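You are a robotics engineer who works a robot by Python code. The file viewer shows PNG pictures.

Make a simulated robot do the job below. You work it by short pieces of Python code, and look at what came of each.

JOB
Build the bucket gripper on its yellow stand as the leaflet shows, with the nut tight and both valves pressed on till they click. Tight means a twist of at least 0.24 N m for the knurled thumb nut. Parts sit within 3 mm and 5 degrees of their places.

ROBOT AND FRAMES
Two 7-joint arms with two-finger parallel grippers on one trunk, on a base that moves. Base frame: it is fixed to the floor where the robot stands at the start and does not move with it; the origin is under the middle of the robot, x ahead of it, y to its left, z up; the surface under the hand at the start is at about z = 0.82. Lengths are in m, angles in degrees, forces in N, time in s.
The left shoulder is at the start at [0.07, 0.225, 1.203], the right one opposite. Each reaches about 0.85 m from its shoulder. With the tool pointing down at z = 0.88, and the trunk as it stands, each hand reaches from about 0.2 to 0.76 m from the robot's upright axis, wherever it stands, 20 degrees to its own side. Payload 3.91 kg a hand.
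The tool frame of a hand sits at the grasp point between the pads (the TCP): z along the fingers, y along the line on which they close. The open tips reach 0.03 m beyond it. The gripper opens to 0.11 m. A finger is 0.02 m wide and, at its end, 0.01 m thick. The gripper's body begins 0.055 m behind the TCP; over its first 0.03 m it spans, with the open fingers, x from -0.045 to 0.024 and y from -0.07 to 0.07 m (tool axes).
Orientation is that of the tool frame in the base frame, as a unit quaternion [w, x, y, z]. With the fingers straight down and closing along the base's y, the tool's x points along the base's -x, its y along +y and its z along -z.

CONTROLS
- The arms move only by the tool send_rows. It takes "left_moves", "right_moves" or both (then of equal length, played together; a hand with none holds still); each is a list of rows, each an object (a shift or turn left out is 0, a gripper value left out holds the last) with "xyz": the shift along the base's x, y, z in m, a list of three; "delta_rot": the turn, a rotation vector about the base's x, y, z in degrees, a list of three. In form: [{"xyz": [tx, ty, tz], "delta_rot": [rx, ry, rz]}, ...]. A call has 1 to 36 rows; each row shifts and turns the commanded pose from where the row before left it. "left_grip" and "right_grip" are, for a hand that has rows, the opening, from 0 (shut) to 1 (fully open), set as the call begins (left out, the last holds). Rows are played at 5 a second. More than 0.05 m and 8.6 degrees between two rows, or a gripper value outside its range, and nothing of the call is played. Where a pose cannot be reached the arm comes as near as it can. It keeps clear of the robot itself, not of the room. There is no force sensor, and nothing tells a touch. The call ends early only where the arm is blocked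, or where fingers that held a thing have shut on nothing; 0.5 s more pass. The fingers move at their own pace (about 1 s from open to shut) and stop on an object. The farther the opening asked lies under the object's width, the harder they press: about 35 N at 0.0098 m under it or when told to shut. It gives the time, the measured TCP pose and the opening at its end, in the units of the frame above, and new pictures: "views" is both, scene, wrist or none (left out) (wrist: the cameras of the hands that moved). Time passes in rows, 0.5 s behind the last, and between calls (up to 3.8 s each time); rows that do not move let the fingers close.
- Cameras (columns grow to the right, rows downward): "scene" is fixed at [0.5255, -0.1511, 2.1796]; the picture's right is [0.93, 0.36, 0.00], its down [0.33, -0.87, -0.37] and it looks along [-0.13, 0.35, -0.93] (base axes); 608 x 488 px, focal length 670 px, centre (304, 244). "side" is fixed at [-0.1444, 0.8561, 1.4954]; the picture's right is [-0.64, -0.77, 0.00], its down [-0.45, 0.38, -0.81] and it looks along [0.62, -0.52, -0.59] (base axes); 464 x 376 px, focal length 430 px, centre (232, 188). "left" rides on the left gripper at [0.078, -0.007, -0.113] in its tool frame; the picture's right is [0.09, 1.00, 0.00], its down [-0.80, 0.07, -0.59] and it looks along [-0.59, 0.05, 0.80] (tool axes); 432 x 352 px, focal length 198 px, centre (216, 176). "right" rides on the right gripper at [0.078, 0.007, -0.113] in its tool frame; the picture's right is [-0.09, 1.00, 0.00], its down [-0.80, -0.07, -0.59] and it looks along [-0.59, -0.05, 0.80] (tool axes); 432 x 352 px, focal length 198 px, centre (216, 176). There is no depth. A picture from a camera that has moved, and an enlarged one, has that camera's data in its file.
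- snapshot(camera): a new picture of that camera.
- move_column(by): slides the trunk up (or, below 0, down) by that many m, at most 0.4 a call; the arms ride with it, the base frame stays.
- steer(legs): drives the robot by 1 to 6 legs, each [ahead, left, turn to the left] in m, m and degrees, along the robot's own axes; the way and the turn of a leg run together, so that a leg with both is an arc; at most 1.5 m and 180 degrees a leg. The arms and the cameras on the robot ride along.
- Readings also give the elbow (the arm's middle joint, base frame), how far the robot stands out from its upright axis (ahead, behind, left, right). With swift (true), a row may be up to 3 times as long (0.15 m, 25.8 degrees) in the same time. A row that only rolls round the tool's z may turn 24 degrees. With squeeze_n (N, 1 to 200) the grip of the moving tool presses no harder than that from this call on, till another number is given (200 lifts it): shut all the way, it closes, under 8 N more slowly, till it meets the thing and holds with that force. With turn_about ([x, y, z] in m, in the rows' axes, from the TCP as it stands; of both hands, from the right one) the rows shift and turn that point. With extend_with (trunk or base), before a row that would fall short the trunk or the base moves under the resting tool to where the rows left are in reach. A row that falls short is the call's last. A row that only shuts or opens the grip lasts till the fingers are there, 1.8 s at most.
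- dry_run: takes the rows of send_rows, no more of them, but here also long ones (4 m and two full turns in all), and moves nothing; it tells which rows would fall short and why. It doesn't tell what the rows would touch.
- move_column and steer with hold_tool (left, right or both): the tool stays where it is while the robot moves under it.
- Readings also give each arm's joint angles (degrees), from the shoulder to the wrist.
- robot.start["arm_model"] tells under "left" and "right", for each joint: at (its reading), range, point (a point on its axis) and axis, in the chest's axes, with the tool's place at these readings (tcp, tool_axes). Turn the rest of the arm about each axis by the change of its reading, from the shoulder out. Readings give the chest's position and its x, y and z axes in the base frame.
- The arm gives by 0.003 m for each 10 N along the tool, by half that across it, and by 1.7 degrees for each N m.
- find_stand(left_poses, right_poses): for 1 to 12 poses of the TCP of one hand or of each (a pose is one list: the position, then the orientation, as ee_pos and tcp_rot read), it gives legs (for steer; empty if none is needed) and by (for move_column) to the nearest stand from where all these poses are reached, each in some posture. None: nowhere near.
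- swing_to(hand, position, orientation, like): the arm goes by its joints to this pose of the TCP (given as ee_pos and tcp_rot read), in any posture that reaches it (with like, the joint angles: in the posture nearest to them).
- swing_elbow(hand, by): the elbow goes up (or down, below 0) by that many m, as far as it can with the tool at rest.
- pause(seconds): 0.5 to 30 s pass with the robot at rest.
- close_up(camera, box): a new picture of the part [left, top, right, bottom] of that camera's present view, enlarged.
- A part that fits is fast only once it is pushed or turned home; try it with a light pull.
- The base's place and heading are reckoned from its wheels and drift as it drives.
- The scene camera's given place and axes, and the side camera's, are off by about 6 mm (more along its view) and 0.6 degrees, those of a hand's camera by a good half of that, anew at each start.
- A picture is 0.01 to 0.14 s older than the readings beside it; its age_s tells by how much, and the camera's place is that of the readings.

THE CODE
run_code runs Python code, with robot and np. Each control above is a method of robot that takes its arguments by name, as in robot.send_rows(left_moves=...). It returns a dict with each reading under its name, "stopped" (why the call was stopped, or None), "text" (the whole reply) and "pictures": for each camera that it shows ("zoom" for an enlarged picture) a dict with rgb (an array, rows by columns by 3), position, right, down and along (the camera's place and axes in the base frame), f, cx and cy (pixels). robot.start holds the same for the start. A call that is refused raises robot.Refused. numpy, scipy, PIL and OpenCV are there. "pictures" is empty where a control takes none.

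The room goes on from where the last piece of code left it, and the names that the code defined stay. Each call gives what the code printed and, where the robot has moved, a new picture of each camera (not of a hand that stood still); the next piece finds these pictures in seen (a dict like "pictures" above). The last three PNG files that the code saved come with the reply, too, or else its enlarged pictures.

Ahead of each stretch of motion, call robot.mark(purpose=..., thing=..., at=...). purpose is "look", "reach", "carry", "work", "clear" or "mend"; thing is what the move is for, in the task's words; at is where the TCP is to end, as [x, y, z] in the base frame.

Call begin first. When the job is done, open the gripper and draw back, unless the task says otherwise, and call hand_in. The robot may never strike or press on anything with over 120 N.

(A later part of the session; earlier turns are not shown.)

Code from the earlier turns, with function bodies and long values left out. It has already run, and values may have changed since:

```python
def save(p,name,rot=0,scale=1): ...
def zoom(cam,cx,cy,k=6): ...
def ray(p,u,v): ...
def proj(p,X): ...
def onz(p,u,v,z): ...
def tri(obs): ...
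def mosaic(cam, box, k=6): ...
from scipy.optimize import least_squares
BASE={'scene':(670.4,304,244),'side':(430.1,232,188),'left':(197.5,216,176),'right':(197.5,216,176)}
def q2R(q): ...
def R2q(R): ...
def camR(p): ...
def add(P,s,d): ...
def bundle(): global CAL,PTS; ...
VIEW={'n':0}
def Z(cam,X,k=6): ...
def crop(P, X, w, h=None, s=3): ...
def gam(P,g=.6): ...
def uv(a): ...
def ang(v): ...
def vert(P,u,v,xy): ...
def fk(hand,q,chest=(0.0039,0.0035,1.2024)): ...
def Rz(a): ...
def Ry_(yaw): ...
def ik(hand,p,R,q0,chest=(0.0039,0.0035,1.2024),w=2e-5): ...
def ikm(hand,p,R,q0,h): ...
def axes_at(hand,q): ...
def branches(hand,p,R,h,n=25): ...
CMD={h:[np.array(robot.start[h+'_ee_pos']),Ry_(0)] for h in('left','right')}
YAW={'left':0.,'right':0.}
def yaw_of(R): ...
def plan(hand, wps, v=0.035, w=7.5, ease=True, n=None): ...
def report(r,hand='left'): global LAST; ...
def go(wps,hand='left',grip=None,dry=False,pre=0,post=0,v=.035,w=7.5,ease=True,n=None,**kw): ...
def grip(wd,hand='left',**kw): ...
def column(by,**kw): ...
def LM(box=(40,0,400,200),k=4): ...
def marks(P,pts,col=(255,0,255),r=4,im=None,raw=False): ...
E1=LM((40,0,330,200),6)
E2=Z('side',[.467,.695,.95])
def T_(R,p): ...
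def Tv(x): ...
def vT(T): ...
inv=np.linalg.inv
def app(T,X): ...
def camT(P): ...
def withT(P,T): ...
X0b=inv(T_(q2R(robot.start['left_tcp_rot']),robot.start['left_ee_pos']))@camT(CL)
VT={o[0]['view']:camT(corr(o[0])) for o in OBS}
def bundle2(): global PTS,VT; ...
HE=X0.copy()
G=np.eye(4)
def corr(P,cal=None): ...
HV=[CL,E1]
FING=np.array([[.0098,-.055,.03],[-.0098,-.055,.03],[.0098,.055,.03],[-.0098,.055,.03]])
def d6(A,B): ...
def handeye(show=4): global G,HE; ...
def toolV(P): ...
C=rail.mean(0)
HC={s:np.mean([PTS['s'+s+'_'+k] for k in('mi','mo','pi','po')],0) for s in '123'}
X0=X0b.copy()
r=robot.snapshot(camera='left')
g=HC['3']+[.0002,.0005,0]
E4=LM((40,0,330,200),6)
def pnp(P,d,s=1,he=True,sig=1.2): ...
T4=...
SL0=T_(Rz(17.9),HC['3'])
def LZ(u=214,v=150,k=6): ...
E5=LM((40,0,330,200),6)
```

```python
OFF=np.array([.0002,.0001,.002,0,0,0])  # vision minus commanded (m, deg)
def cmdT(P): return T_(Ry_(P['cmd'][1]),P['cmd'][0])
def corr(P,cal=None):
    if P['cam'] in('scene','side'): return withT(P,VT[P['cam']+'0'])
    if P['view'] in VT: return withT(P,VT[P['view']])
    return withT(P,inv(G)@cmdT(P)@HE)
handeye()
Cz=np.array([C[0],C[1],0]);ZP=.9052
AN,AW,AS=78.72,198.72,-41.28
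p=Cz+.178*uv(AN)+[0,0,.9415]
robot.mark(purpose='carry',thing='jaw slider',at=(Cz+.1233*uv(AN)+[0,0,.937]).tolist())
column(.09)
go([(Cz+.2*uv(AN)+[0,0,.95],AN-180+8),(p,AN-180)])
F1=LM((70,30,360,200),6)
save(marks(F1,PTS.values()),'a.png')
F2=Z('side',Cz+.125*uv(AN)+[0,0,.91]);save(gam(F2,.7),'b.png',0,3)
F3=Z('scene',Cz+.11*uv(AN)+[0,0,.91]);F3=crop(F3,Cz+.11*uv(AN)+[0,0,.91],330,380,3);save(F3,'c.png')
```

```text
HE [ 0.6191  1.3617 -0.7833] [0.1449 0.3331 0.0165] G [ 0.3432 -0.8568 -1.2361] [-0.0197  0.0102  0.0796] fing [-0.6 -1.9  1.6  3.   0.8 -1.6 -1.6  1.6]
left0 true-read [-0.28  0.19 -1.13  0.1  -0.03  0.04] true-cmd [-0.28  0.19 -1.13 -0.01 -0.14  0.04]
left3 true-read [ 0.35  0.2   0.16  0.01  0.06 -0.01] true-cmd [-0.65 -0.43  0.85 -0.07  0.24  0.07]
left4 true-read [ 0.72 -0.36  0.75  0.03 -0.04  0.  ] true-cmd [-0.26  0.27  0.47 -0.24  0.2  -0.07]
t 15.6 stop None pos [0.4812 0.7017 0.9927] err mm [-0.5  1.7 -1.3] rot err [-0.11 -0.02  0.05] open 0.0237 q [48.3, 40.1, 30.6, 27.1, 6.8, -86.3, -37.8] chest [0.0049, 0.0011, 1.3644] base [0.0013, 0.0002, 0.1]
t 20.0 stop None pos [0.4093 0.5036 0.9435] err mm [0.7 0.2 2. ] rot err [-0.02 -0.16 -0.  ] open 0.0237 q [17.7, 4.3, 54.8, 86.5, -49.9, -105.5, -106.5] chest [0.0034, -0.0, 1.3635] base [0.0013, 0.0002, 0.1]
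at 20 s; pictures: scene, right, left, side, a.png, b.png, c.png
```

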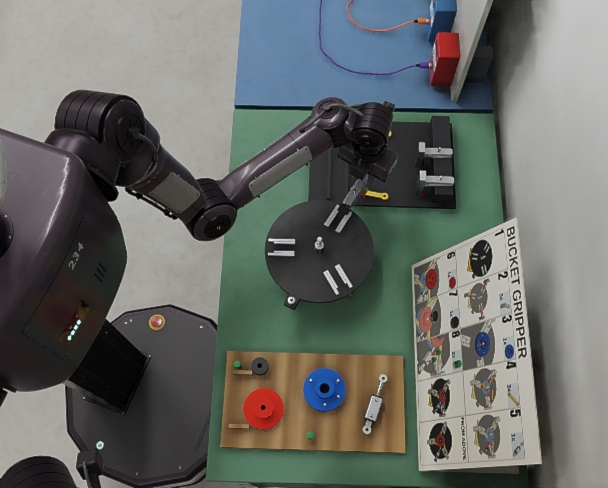

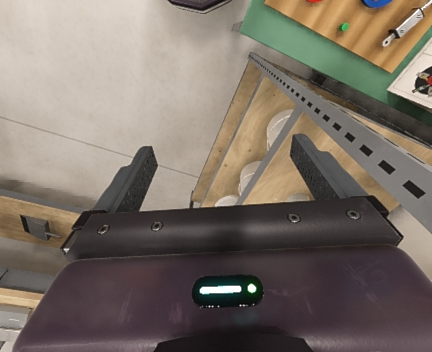

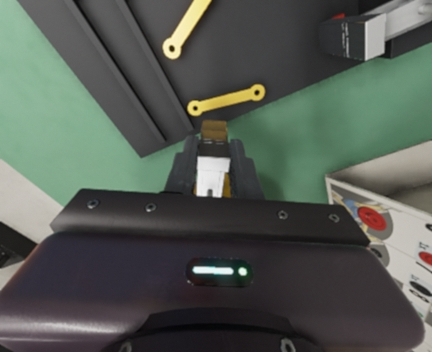

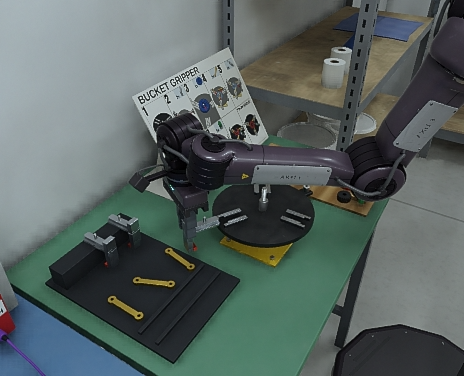

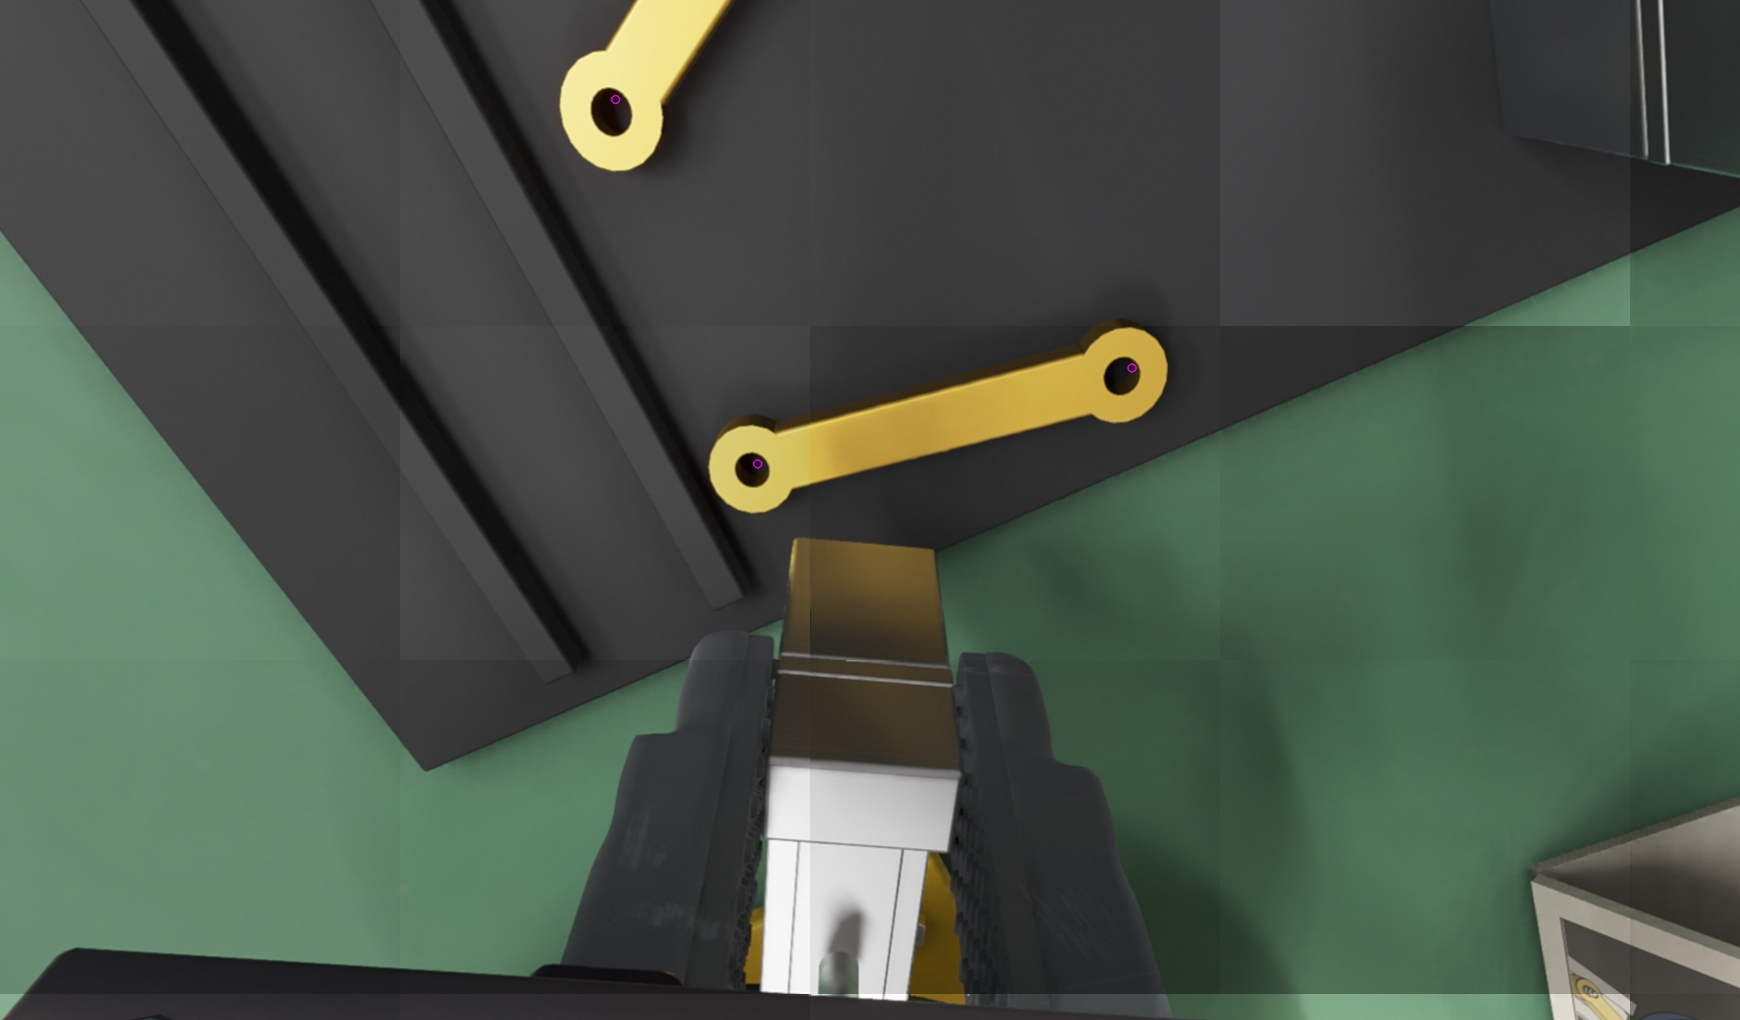

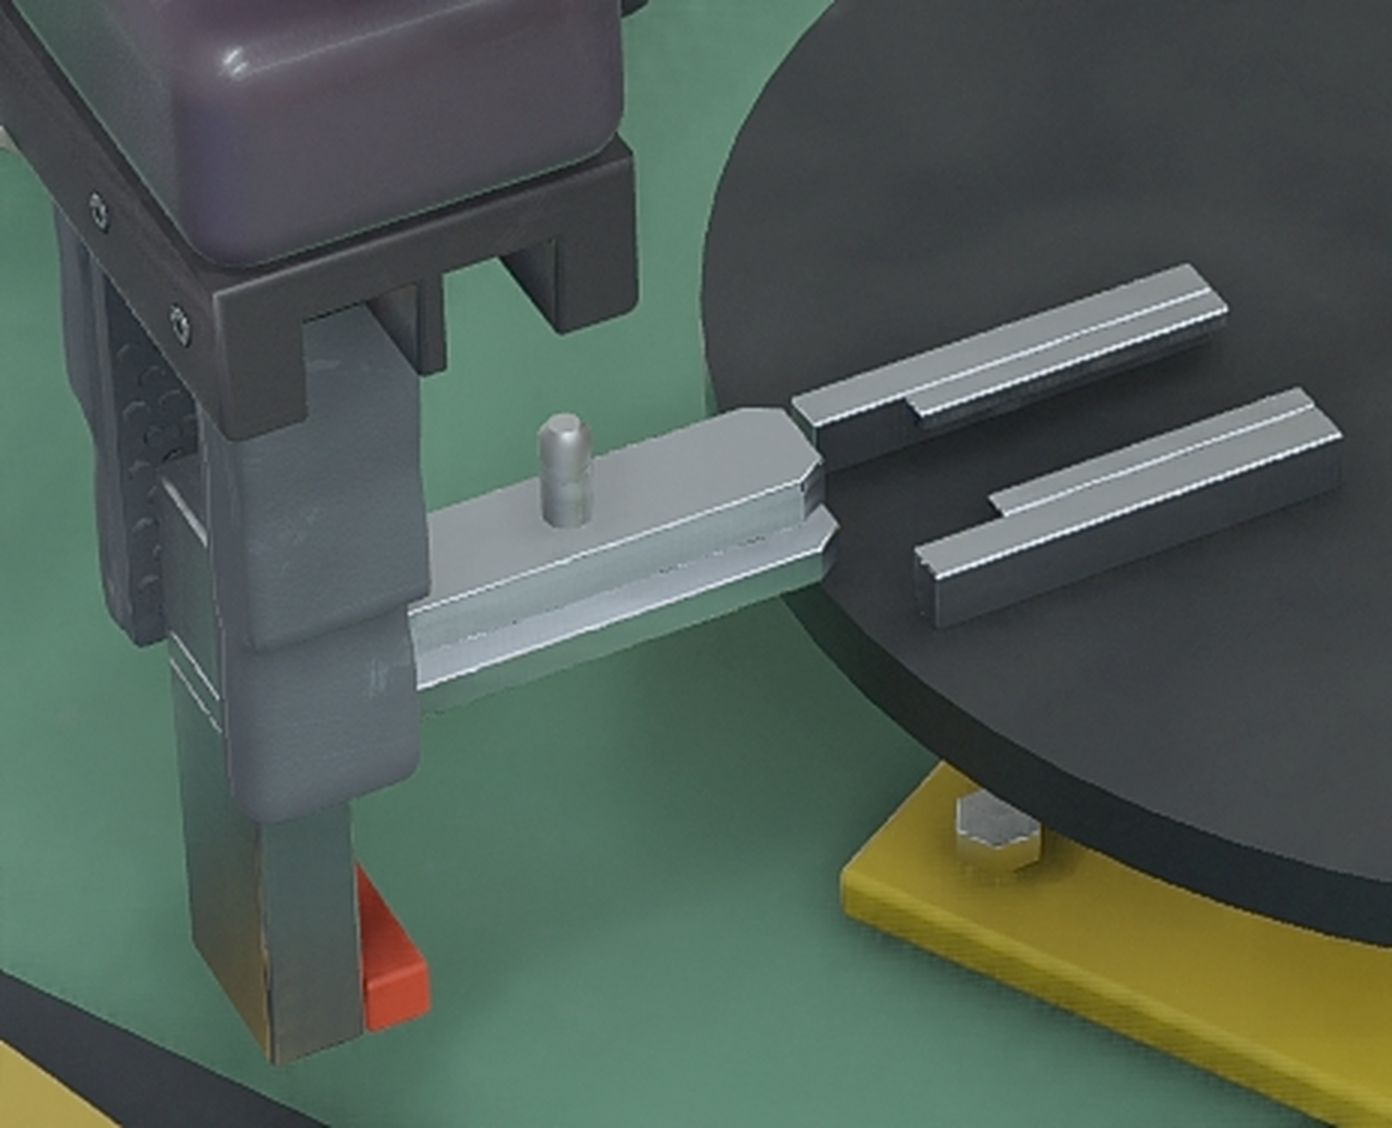

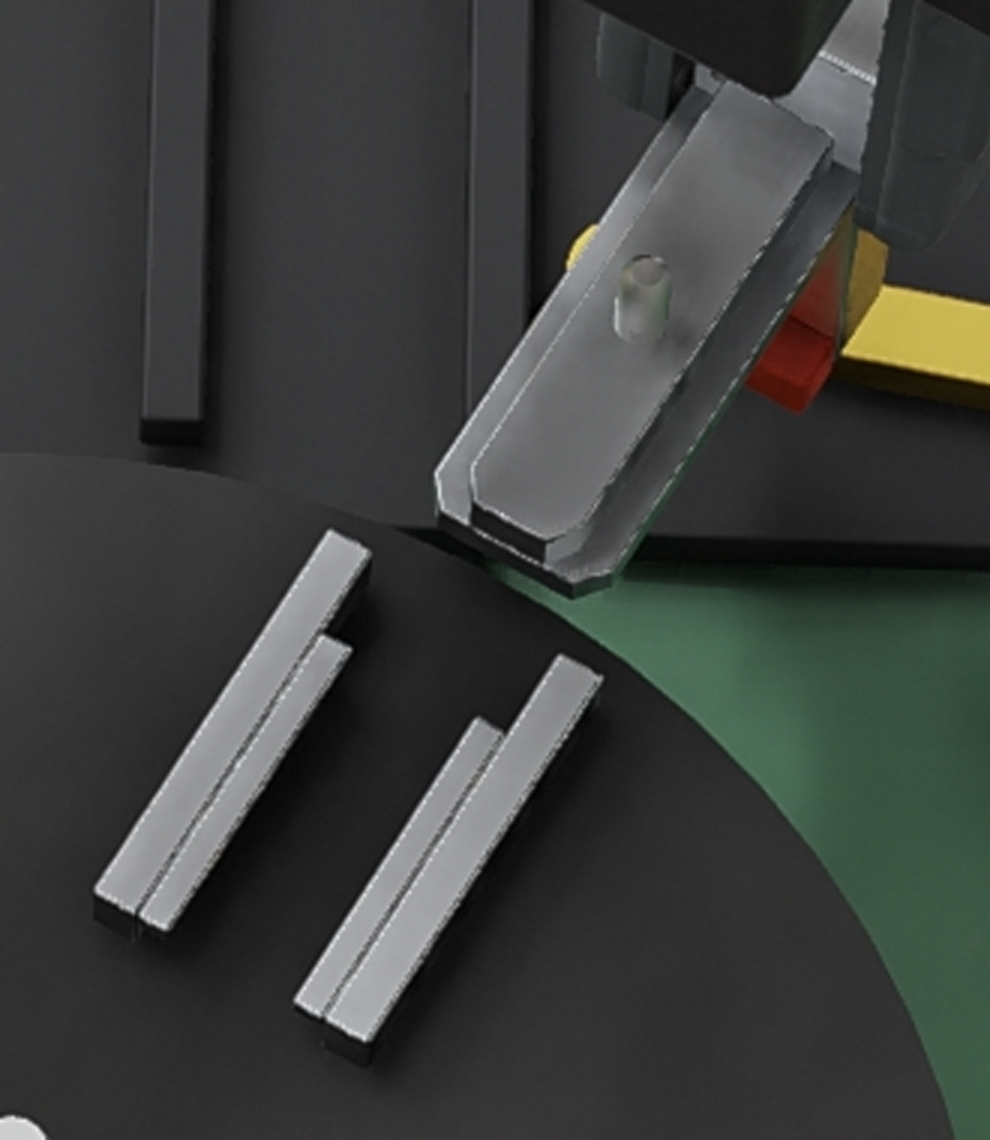

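```python
SM={'pin':(.0386,0,.0253),'pinb':(.0386,0,.0125)}
for n,s in(('l',1),('r',-1)):
    SM.update({'sc'+n:(.0646,s*.0074,.0125),'sn'+n:(.0686,s*.005,.0125),'fc'+n:(.0646,s*.0117,.005),'fn'+n:(.0686,s*.0092,.005),'sr'+n:(.0057,s*.0074,.0125),'jo'+n:(-.0057,s*.0117,-.0435),'ho'+n:(-.0057,s*.0117,.0277),'hi'+n:(.0057,s*.0117,.0277),'fo'+n:(-.0057,s*.0117,.005),'bo'+n:(-.0057,s*.0117,0)})
def fitobj(M,T0,obs,prior=[.005,.005,.005,.02,.02,.02]):
    def f(x):
        T=T0@Tv(x)
        return np.concatenate([(proj(corr(P),app(T,[M[k] for k in d]))-np.array(list(d.values()))/s).ravel()/(P['f']/BASE[P['cam']][0]/6*(1.2 if P['cam']=='left' else .5)) for P,s,d in obs]+[x/prior])
    r=least_squares(f,np.zeros(6),x_scale=.001,loss='soft_l1',f_scale=1.5)
    print('res',r.fun[:-6].round(1));return T0@Tv(r.x)
def slotT(A,r): return T_(Rz(A-180),Cz+r*uv(A)+[0,0,ZP])
def slrep(T,A):
    D=inv(slotT(A,0))@T;print('head',(D[:3,3]*1000).round(2),'pin',(app(D,[.0386,0,0])*1000).round(2),'nose',(app(D,[.0686,0,0])*1000).round(2),'rot',np.degrees(vT(D)[3:]).round(2))
Ts=fitobj(SM,slotT(AN,.178),[(F2,3,dict(pin=(564,422),scr=(801,484),snr=(821,460),snl=(783,410),scl=(742,407),fcr=(820,549),fnr=(839,525),jor=(274,1064))),
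 (F3,1,dict(pin=(649,270),scr=(473,467),snr=(475,503),snl=(547,542),scl=(582,526),fcr=(435,474),fnr=(439,510),fnl=(576,583),fcl=(612,570),srl=(833,141),srr=(725,82)))])
slrep(Ts,AN)
print(proj(corr(F2),[PTS['Na_oo'],PTS['Nb_oo'],PTS['Nb_li']])*3,proj(corr(F3),[PTS['Na_oo'],PTS['Nb_oo'],PTS['Nb_li']]))
w=lambda k:tuple(app(Ts,SM[k]))
T=pnp(F1,{'l2a':(611,112),'l1a':(752,469.5),'l1b':(1122,376),w('hor'):(769,759),w('hol'):(961,774),w('hil'):(950,852),w('hir'):(765,838),w('jor'):(794,538),w('jol'):(935,549)})
print((inv(T)@Ts).round(4));handeye()
```

```text
res [-0.8  2.4 -0.1 -2.7  1.1 -1.8  0.  -1.5  0.4 -0.4 -0.8  2.   0.7  2.3  0.3  0.7 -1.   1.1 -0.8 -1.5 -1.8 -1.   0.4  0.3  0.8 -0.4  1.1  0.9 -0.8  1.5 -0.2
  3.  -0.   0.6  3.2 -4.8  1.5 -4.8]
head [-179.16    1.15    5.53] pin [-140.56    1.06    5.45] nose [-110.56    0.99    5.4 ] rot [ 0.22  0.11 -0.14]
[[ 935.9702  578.4478]
 [ 791.2092  398.5251]
 [1228.2417  308.1932]] [[ 330.8055  529.0387]
 [ 603.6443  678.9012]
 [ 294.8816 1003.4967]]
pnp res [ 0.1 -0.3 -0.   0.2 -0.8 -0.8 -2.1 -0.2  1.9  0.   0.5 -0.4 -1.7 -0.2  2.1  0.7  0.5  2.1]
tool [0.41   0.5052 0.9453] vis-cmd [ 1.42  1.81  3.75 -0.12 -0.15 -0.06] vis-camread [ 2.5   0.84  2.19 -0.05 -0.25 -0.1 ] vis-read [ 0.7   1.58  1.75 -0.1   0.01 -0.05]
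[[-1.     -0.0014 -0.0034 -0.0008]
 [-0.0014  1.     -0.0008  0.    ]
 [ 0.0034 -0.0008 -1.      0.0345]
 [ 0.      0.      0.      1.    ]]
HE [ 0.5704  1.2716 -1.4527] [0.1288 0.3661 0.0641] G [-0.769  -0.6762 -1.1517] [-0.0032  0.0208  0.059 ] fing [ 0.6 -0.1  2.7  4.1 -1.5 -0.8 -3.4  1.9]
left0 true-read [-0.58 -0.11 -1.5   0.06 -0.01  0.04] true-cmd [-0.58 -0.11 -1.5  -0.05 -0.12  0.04]
left3 true-read [ 0.08  0.08 -0.15 -0.03  0.06 -0.01] true-cmd [-0.92 -0.56  0.54 -0.11  0.24  0.07]
left4 true-read [ 0.44 -0.48  0.43 -0.01 -0.03 -0.  ] true-cmd [-0.54  0.15  0.16 -0.28  0.2  -0.07]
left7 true-read [ 1.47  0.2   0.36 -0.03 -0.18 -0.02] true-cmd [ 0.39  1.18  1.92 -0.1  -0.08  0.02]
at 20 s; pictures: none, as the robot has not moved
```

```python
def rel(A,dx,dy,dz): return CMD['left'][0]+Rz(A-180)@np.array([dx,dy,dz])/1000
y=YAW['left']+.1
go([(rel(AN,4,-1.1,-4.2),y),(rel(AN,9,-1.1,-5.6),y),(rel(AN,16,-1.1,-5.7),y)],v=.004)
def both(X,A=None,ws=(300,220),wc=(300,300),s=3,g=.7):
    global Fs,Fc
    Fs=crop(Z('side',X),X,*ws,s);Fc=crop(Z('scene',X),X,*wc,s)
    save(gam(Fs,g),'a.png');save(gam(Fc,g),'b.png')
both(Cz+.115*uv(AN)+[0,0,.912])
```

```text
t 21.5 stop None pos [0.4043 0.4877 0.9369] err mm [-0.1 -0.2  1.1] rot err [-0.02 -0.16 -0.02] open 0.0237 q [15.9, 2.0, 54.2, 88.9, -50.2, -105.0, -105.4] chest [0.0034, -0.0001, 1.3635] base [0.0013, 0.0002, 0.1]
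at 21 s; pictures: scene, left, side, a.png, b.png
```

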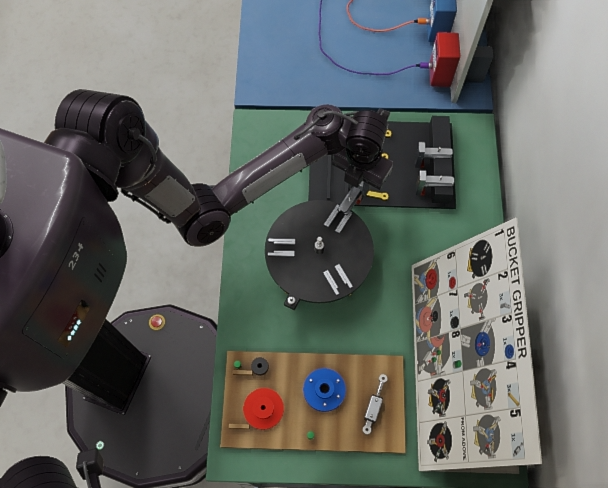

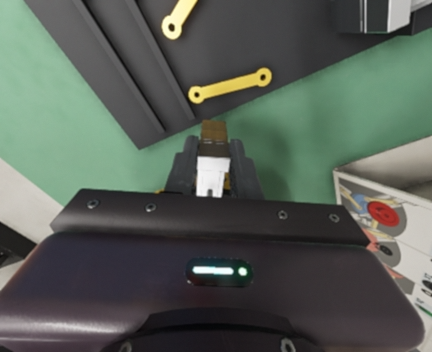

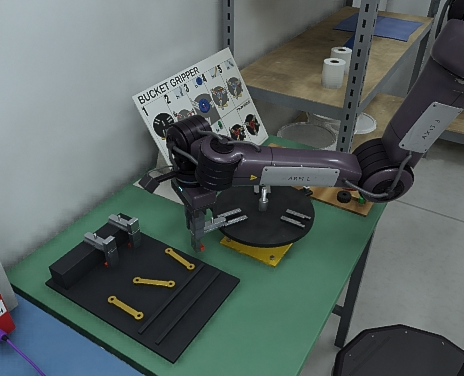

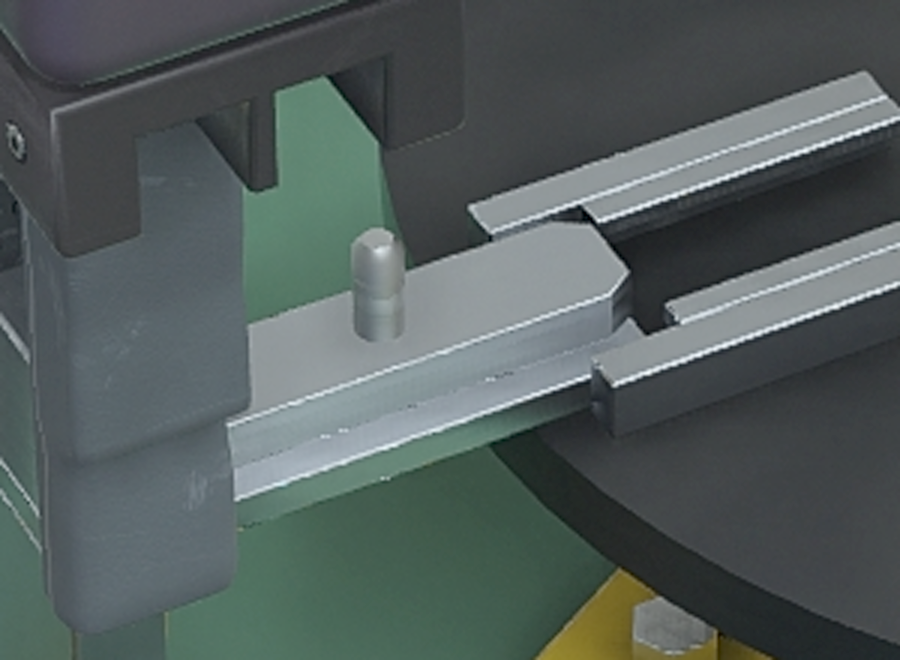

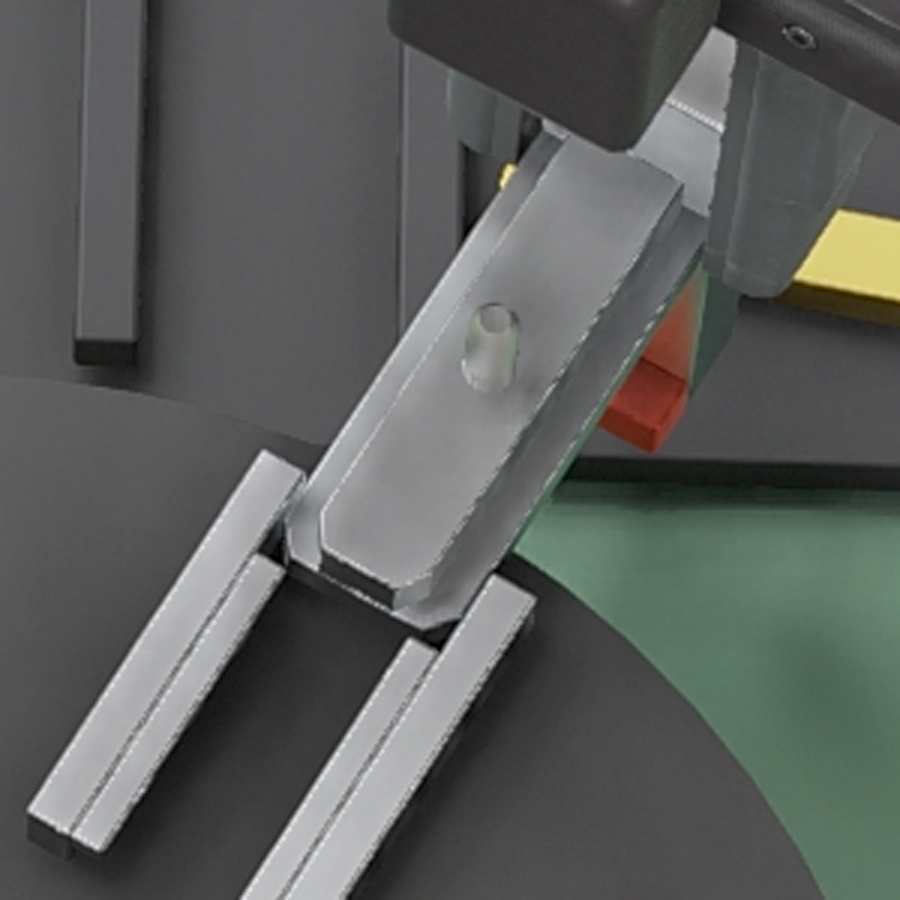

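```python
Ts=fitobj(SM,slotT(AN,.163),[(Fs,1,dict(pin=(376,236),scr=(610,296),snr=(630,272),snl=(593,224),scl=(550,221))),
 (Fc,1,dict(pin=(495,319),scr=(320,514),snr=(323,550),snl=(394,589),scl=(430,574),fcr=(284,520),fnr=(287,558),fnl=(423,630),fcl=(458,618),srl=(682,186)))])
slrep(Ts,AN)
for l in '123': print('link',np.linalg.norm(PTS['l'+l+'a']-PTS['l'+l+'b']),ang(PTS['l'+l+'b']-PTS['l'+l+'a']))
hc=(PTS['h1']+PTS['h2']+PTS['h4'])/3;print(hc,PTS['hub'])
for k in '1234': d=PTS['h'+k]-hc;print('hubpin',np.linalg.norm(d[:2]),ang(d))
print('cyl',np.linalg.norm(PTS['ce1']-PTS['ce2']),'anchor',np.linalg.norm((PTS['anchor']-C)[:2]),ang(PTS['anchor']-C))
K1=crop(Z('scene',PTS['anchor']),PTS['anchor'],110,110,6);save(marks(gam(K1),[PTS['anchor']]),'a.png')
K2=crop(Z('scene',PTS['hub']),PTS['hub'],280,280,3);save(marks(K2,PTS.values()),'b.png')
K3=crop(Z('scene',PTS['cp1']),PTS['cp1'],200,420,3);save(marks(K3,PTS.values()),'c.png')
```

```text
res [ 0.3  2.8  0.4 -1.2  1.1 -0.1 -1.1 -0.5  0.9  0.8  0.4  0.8 -0.2 -1.5 -2.  -0.9  0.7  0.7  0.4 -0.6  0.3  0.7 -1.   0.1 -0.1  2.9  0.7 -0.2  2.5 -3.8]
head [-162.91   -0.55   -0.88] pin [-124.31   -0.64   -0.98] nose [-94.31  -0.71  -1.05] rot [-0.37  0.15 -0.13]
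link 0.06900009705550664 7.826471679668347
link 0.06896071401389549 42.37016458027077
link 0.06909607619190829 17.070400586374934
[0.4763 0.0769 0.8519] [0.4761 0.0769 0.8524]
hubpin 0.030970207316419945 170.0833066250321
hubpin 0.03100869015960532 49.910995717651204
hubpin 0.030873164244293268 -9.81195070088915
hubpin 0.030908720380337106 -70.0646811934337
cyl 0.104963392892215 anchor 0.1245203583142278 -96.2639979783243
at 21 s; pictures: a.png, b.png, c.png
```

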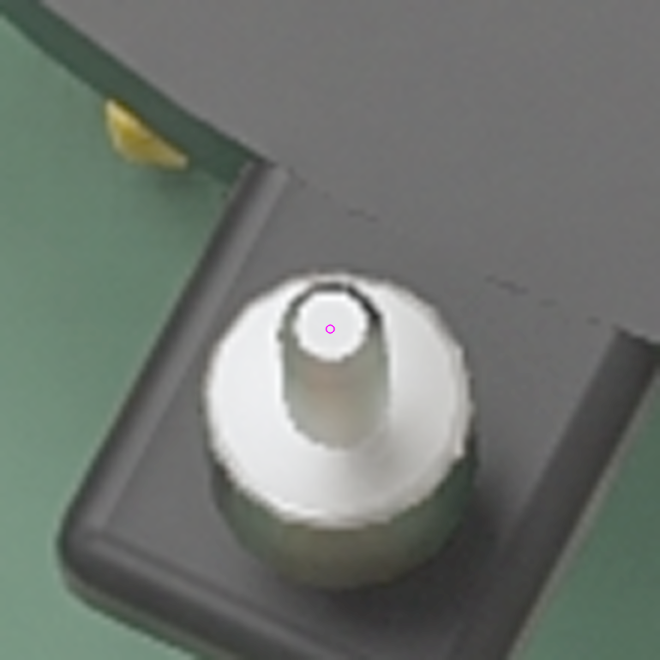

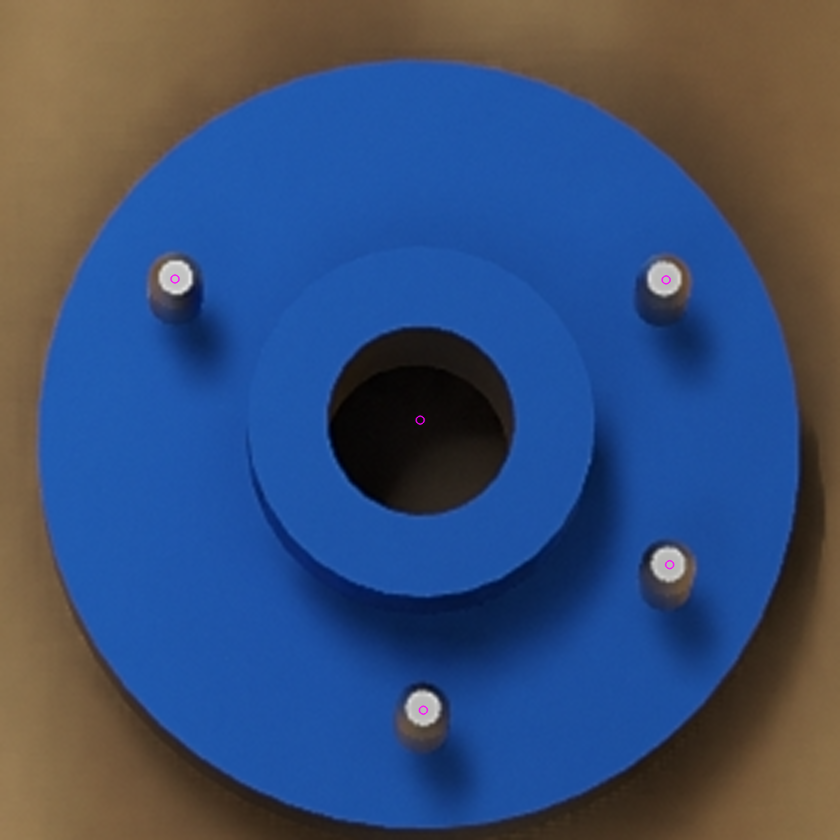

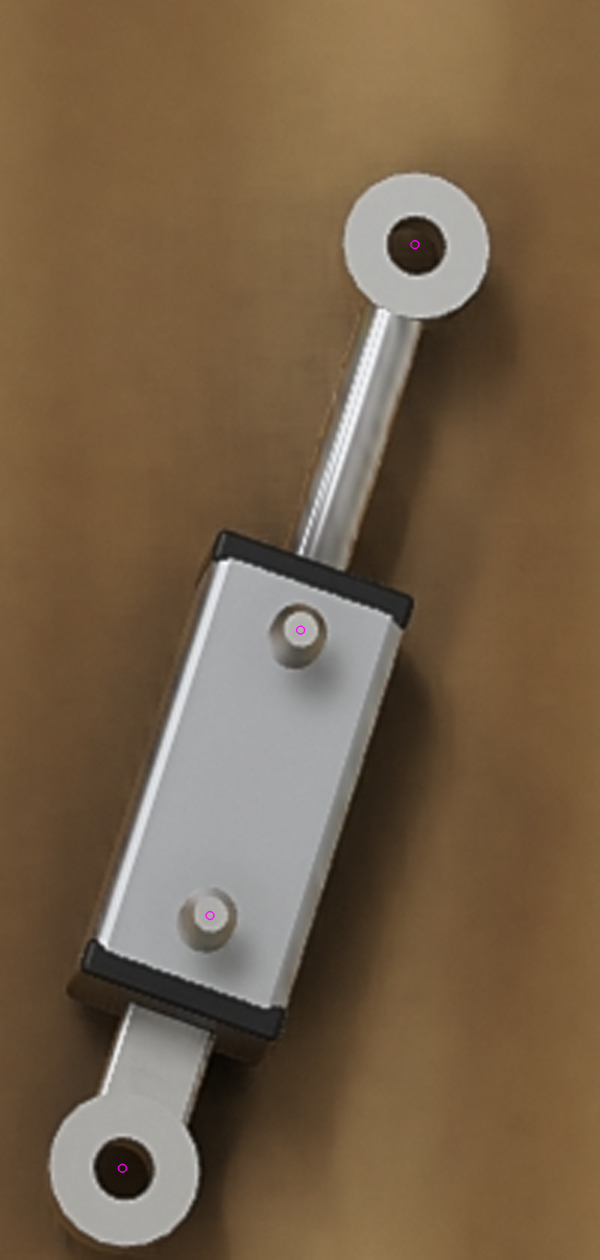

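```python
for k in SM: SM[k]=(SM[k][0],SM[k][1],SM[k][2]-.0008)
robot.mark(purpose='work',thing='jaw slider',at=rel(AN,39.6,.4,0).tolist())
go([(rel(AN,39.6,.4,0),YAW['left'])],v=.007)
both(Cz+.085*uv(AN)+[0,0,.915])
F1=LM((110,0,320,200),6);save(marks(F1,PTS.values()),'c.png')
```

```text
t 23.3 stop None pos [0.3977 0.448  0.9363] err mm [ 0.7 -1.   0.5] rot err [ 0.   0.  -0.1] open 0.0237 q [13.1, -3.9, 52.3, 95.5, -50.6, -106.3, -103.1] chest [0.0031, -0.0004, 1.3635] base [0.0013, 0.0002, 0.1]
at 23 s; pictures: scene, left, side, a.png, b.png, c.png
```

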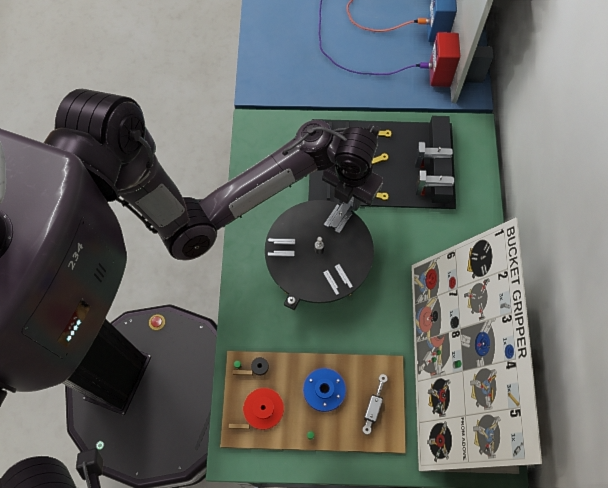

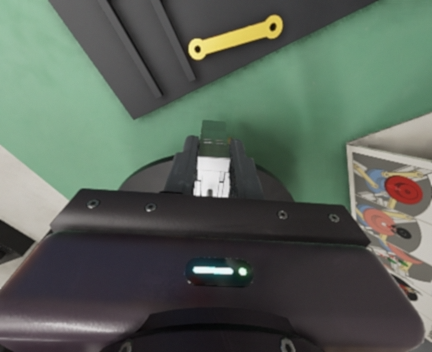

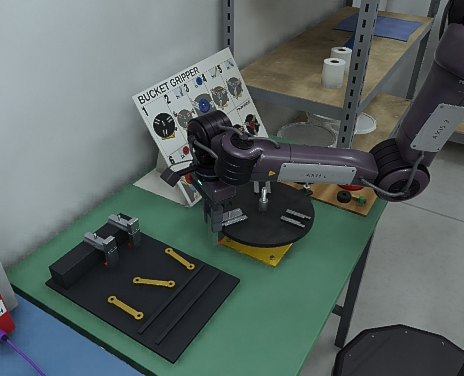

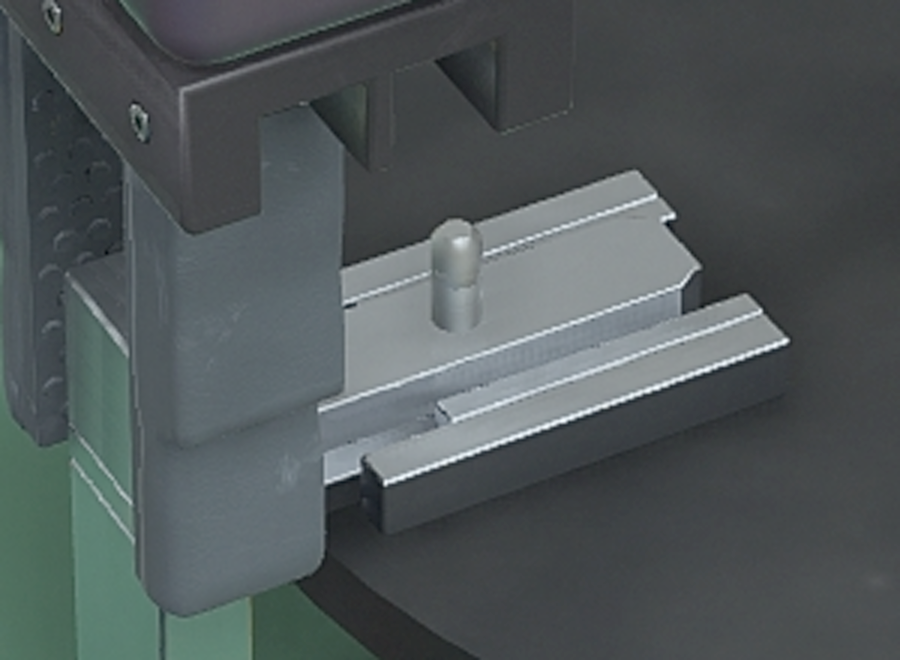

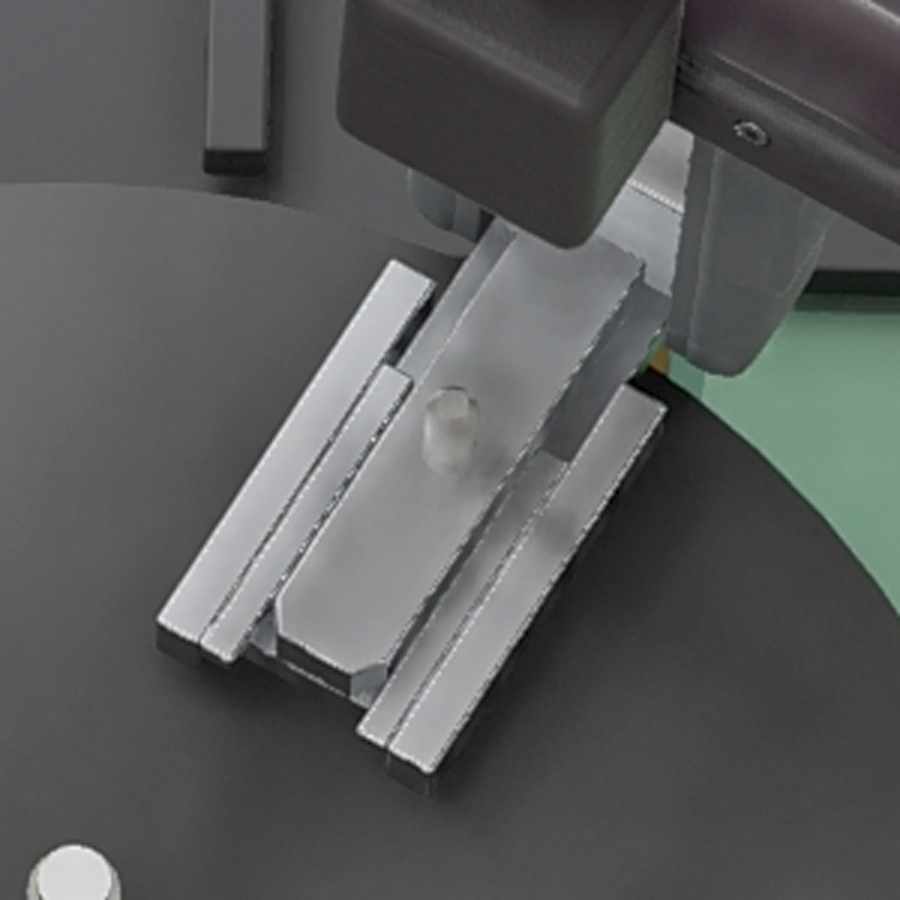

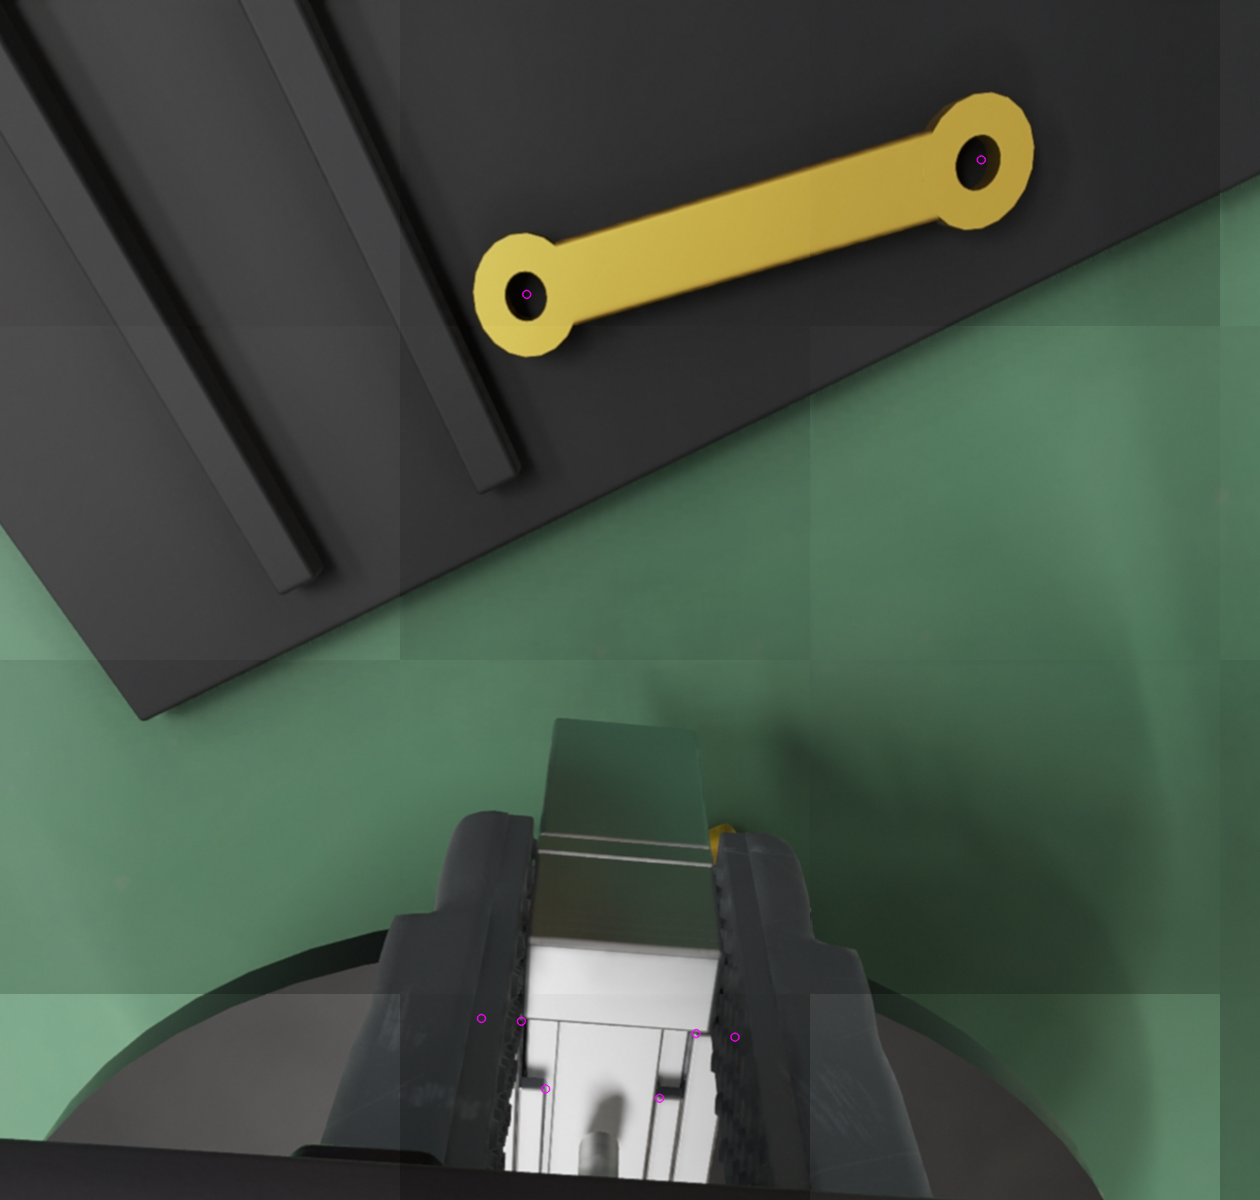

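```python
Ts=fitobj(SM,slotT(AN,.1233),[(Fs,1,dict(pin=(455,226),scr=(680,287),snr=(700,265))),
 (Fc,1,dict(pin=(453,404),scr=(277,599),snr=(280,636),snl=(352,674),scl=(387,659),srl=(643,263)))])
slrep(Ts,AN)
print(tri([(corr(Fs),455,226),(corr(Fc),453,404)]))
T=pnp(F1,{'l1a':(526,296),'l1b':(978,162.5),w('hor'):(529,939),w('hol'):(721,954),w('hil'):(710,1032),w('hir'):(526,1018),w('jor'):(555,718),w('jol'):(696,729)})
print((inv(T)@Ts).round(4))
g=HC['2']+[0,0,0];g[2]=.904
c0=CMD['left'][0]
go([(c0+[0,.003,.035],-101),(g+[-.004,-.004,.045],15),(g,18.05)],dry=True)
```

```text
res [ 0.4  5.2  1.1 -0.5  0.7 -0.4  0.2  0.4 -0.  -1.  -1.8 -0.7  0.6  2.   1.2  0.3  2.3 -1.9]
head [-122.74   -0.08   -0.8 ] pin [-84.14  -0.01  -0.64] nose [-54.14   0.05  -0.51] rot [-0.21 -0.25  0.1 ]
(array([0.3905, 0.4112, 0.9299]), [np.float64(0.0001509983038373343), np.float64(0.0001509983038374037)])
pnp res [ 1.   0.6  1.4 -0.7 -0.9  0.5  1.7 -0.9  0.8 -2.  -1.1 -0.2 -1.1  1.7 -3.4  2. ]
tool [0.3979 0.4504 0.9386] vis-cmd [ 0.88  1.43  2.77 -0.5   0.   -0.17] vis-camread [ 2.21  1.76  2.27 -0.48 -0.11 -0.06] vis-read [ 0.2   2.41  2.27 -0.5   0.   -0.07]
[[-1.      0.003  -0.0042 -0.0009]
 [ 0.003   1.      0.0053 -0.    ]
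 [ 0.0042  0.0053 -1.      0.0342]
 [ 0.      0.      0.      1.    ]]
DRY 20 every row is in reach
at 23 s; pictures: scene, side
```

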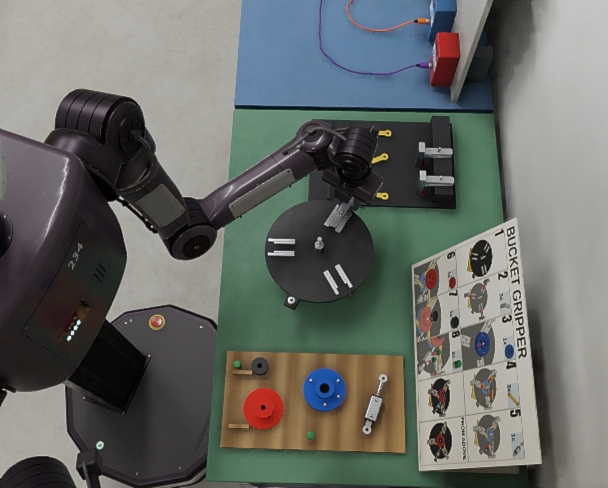

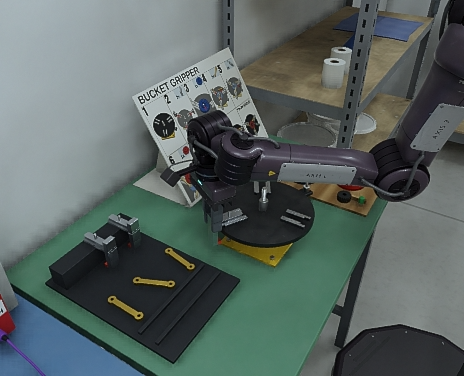

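```python
c0=CMD['left'][0].copy()
g=HC['2']+[-.0003,-.0003,0];g[2]=.904
robot.mark(purpose='clear',thing='jaw slider',at=c0.tolist())
grip(.044)
robot.mark(purpose='reach',thing='second jaw slider',at=g.tolist())
go([(c0+.035*uv(AN)+[0,0,.016],-99),(g-.015*uv(18)+[0,0,.036],16),(g,18.1)])
E4=LM((70,0,280,200),6);save(marks(E4,PTS.values()),'a.png')
```

```text
t 24.2 stop None pos [0.3977 0.4479 0.936 ] err mm [ 0.7 -1.1  0.2] rot err [-0.06  0.25 -0.1 ] open 0.0436 q [13.1, -3.8, 52.3, 95.5, -50.6, -106.3, -103.1] chest [0.0032, -0.0005, 1.3635] base [0.0013, 0.0002, 0.1]
t 28.8 stop None pos [0.5047 0.6358 0.9039] err mm [ 1.9  3.  -0.1] rot err [-0.11 -0.02 -0.27] open 0.0436 q [42.8, 32.0, 31.2, 26.2, 4.4, -77.5, -30.0] chest [0.0051, 0.0016, 1.3634] base [0.0013, 0.0002, 0.1]
at 29 s; pictures: scene, left, side, a.png
```

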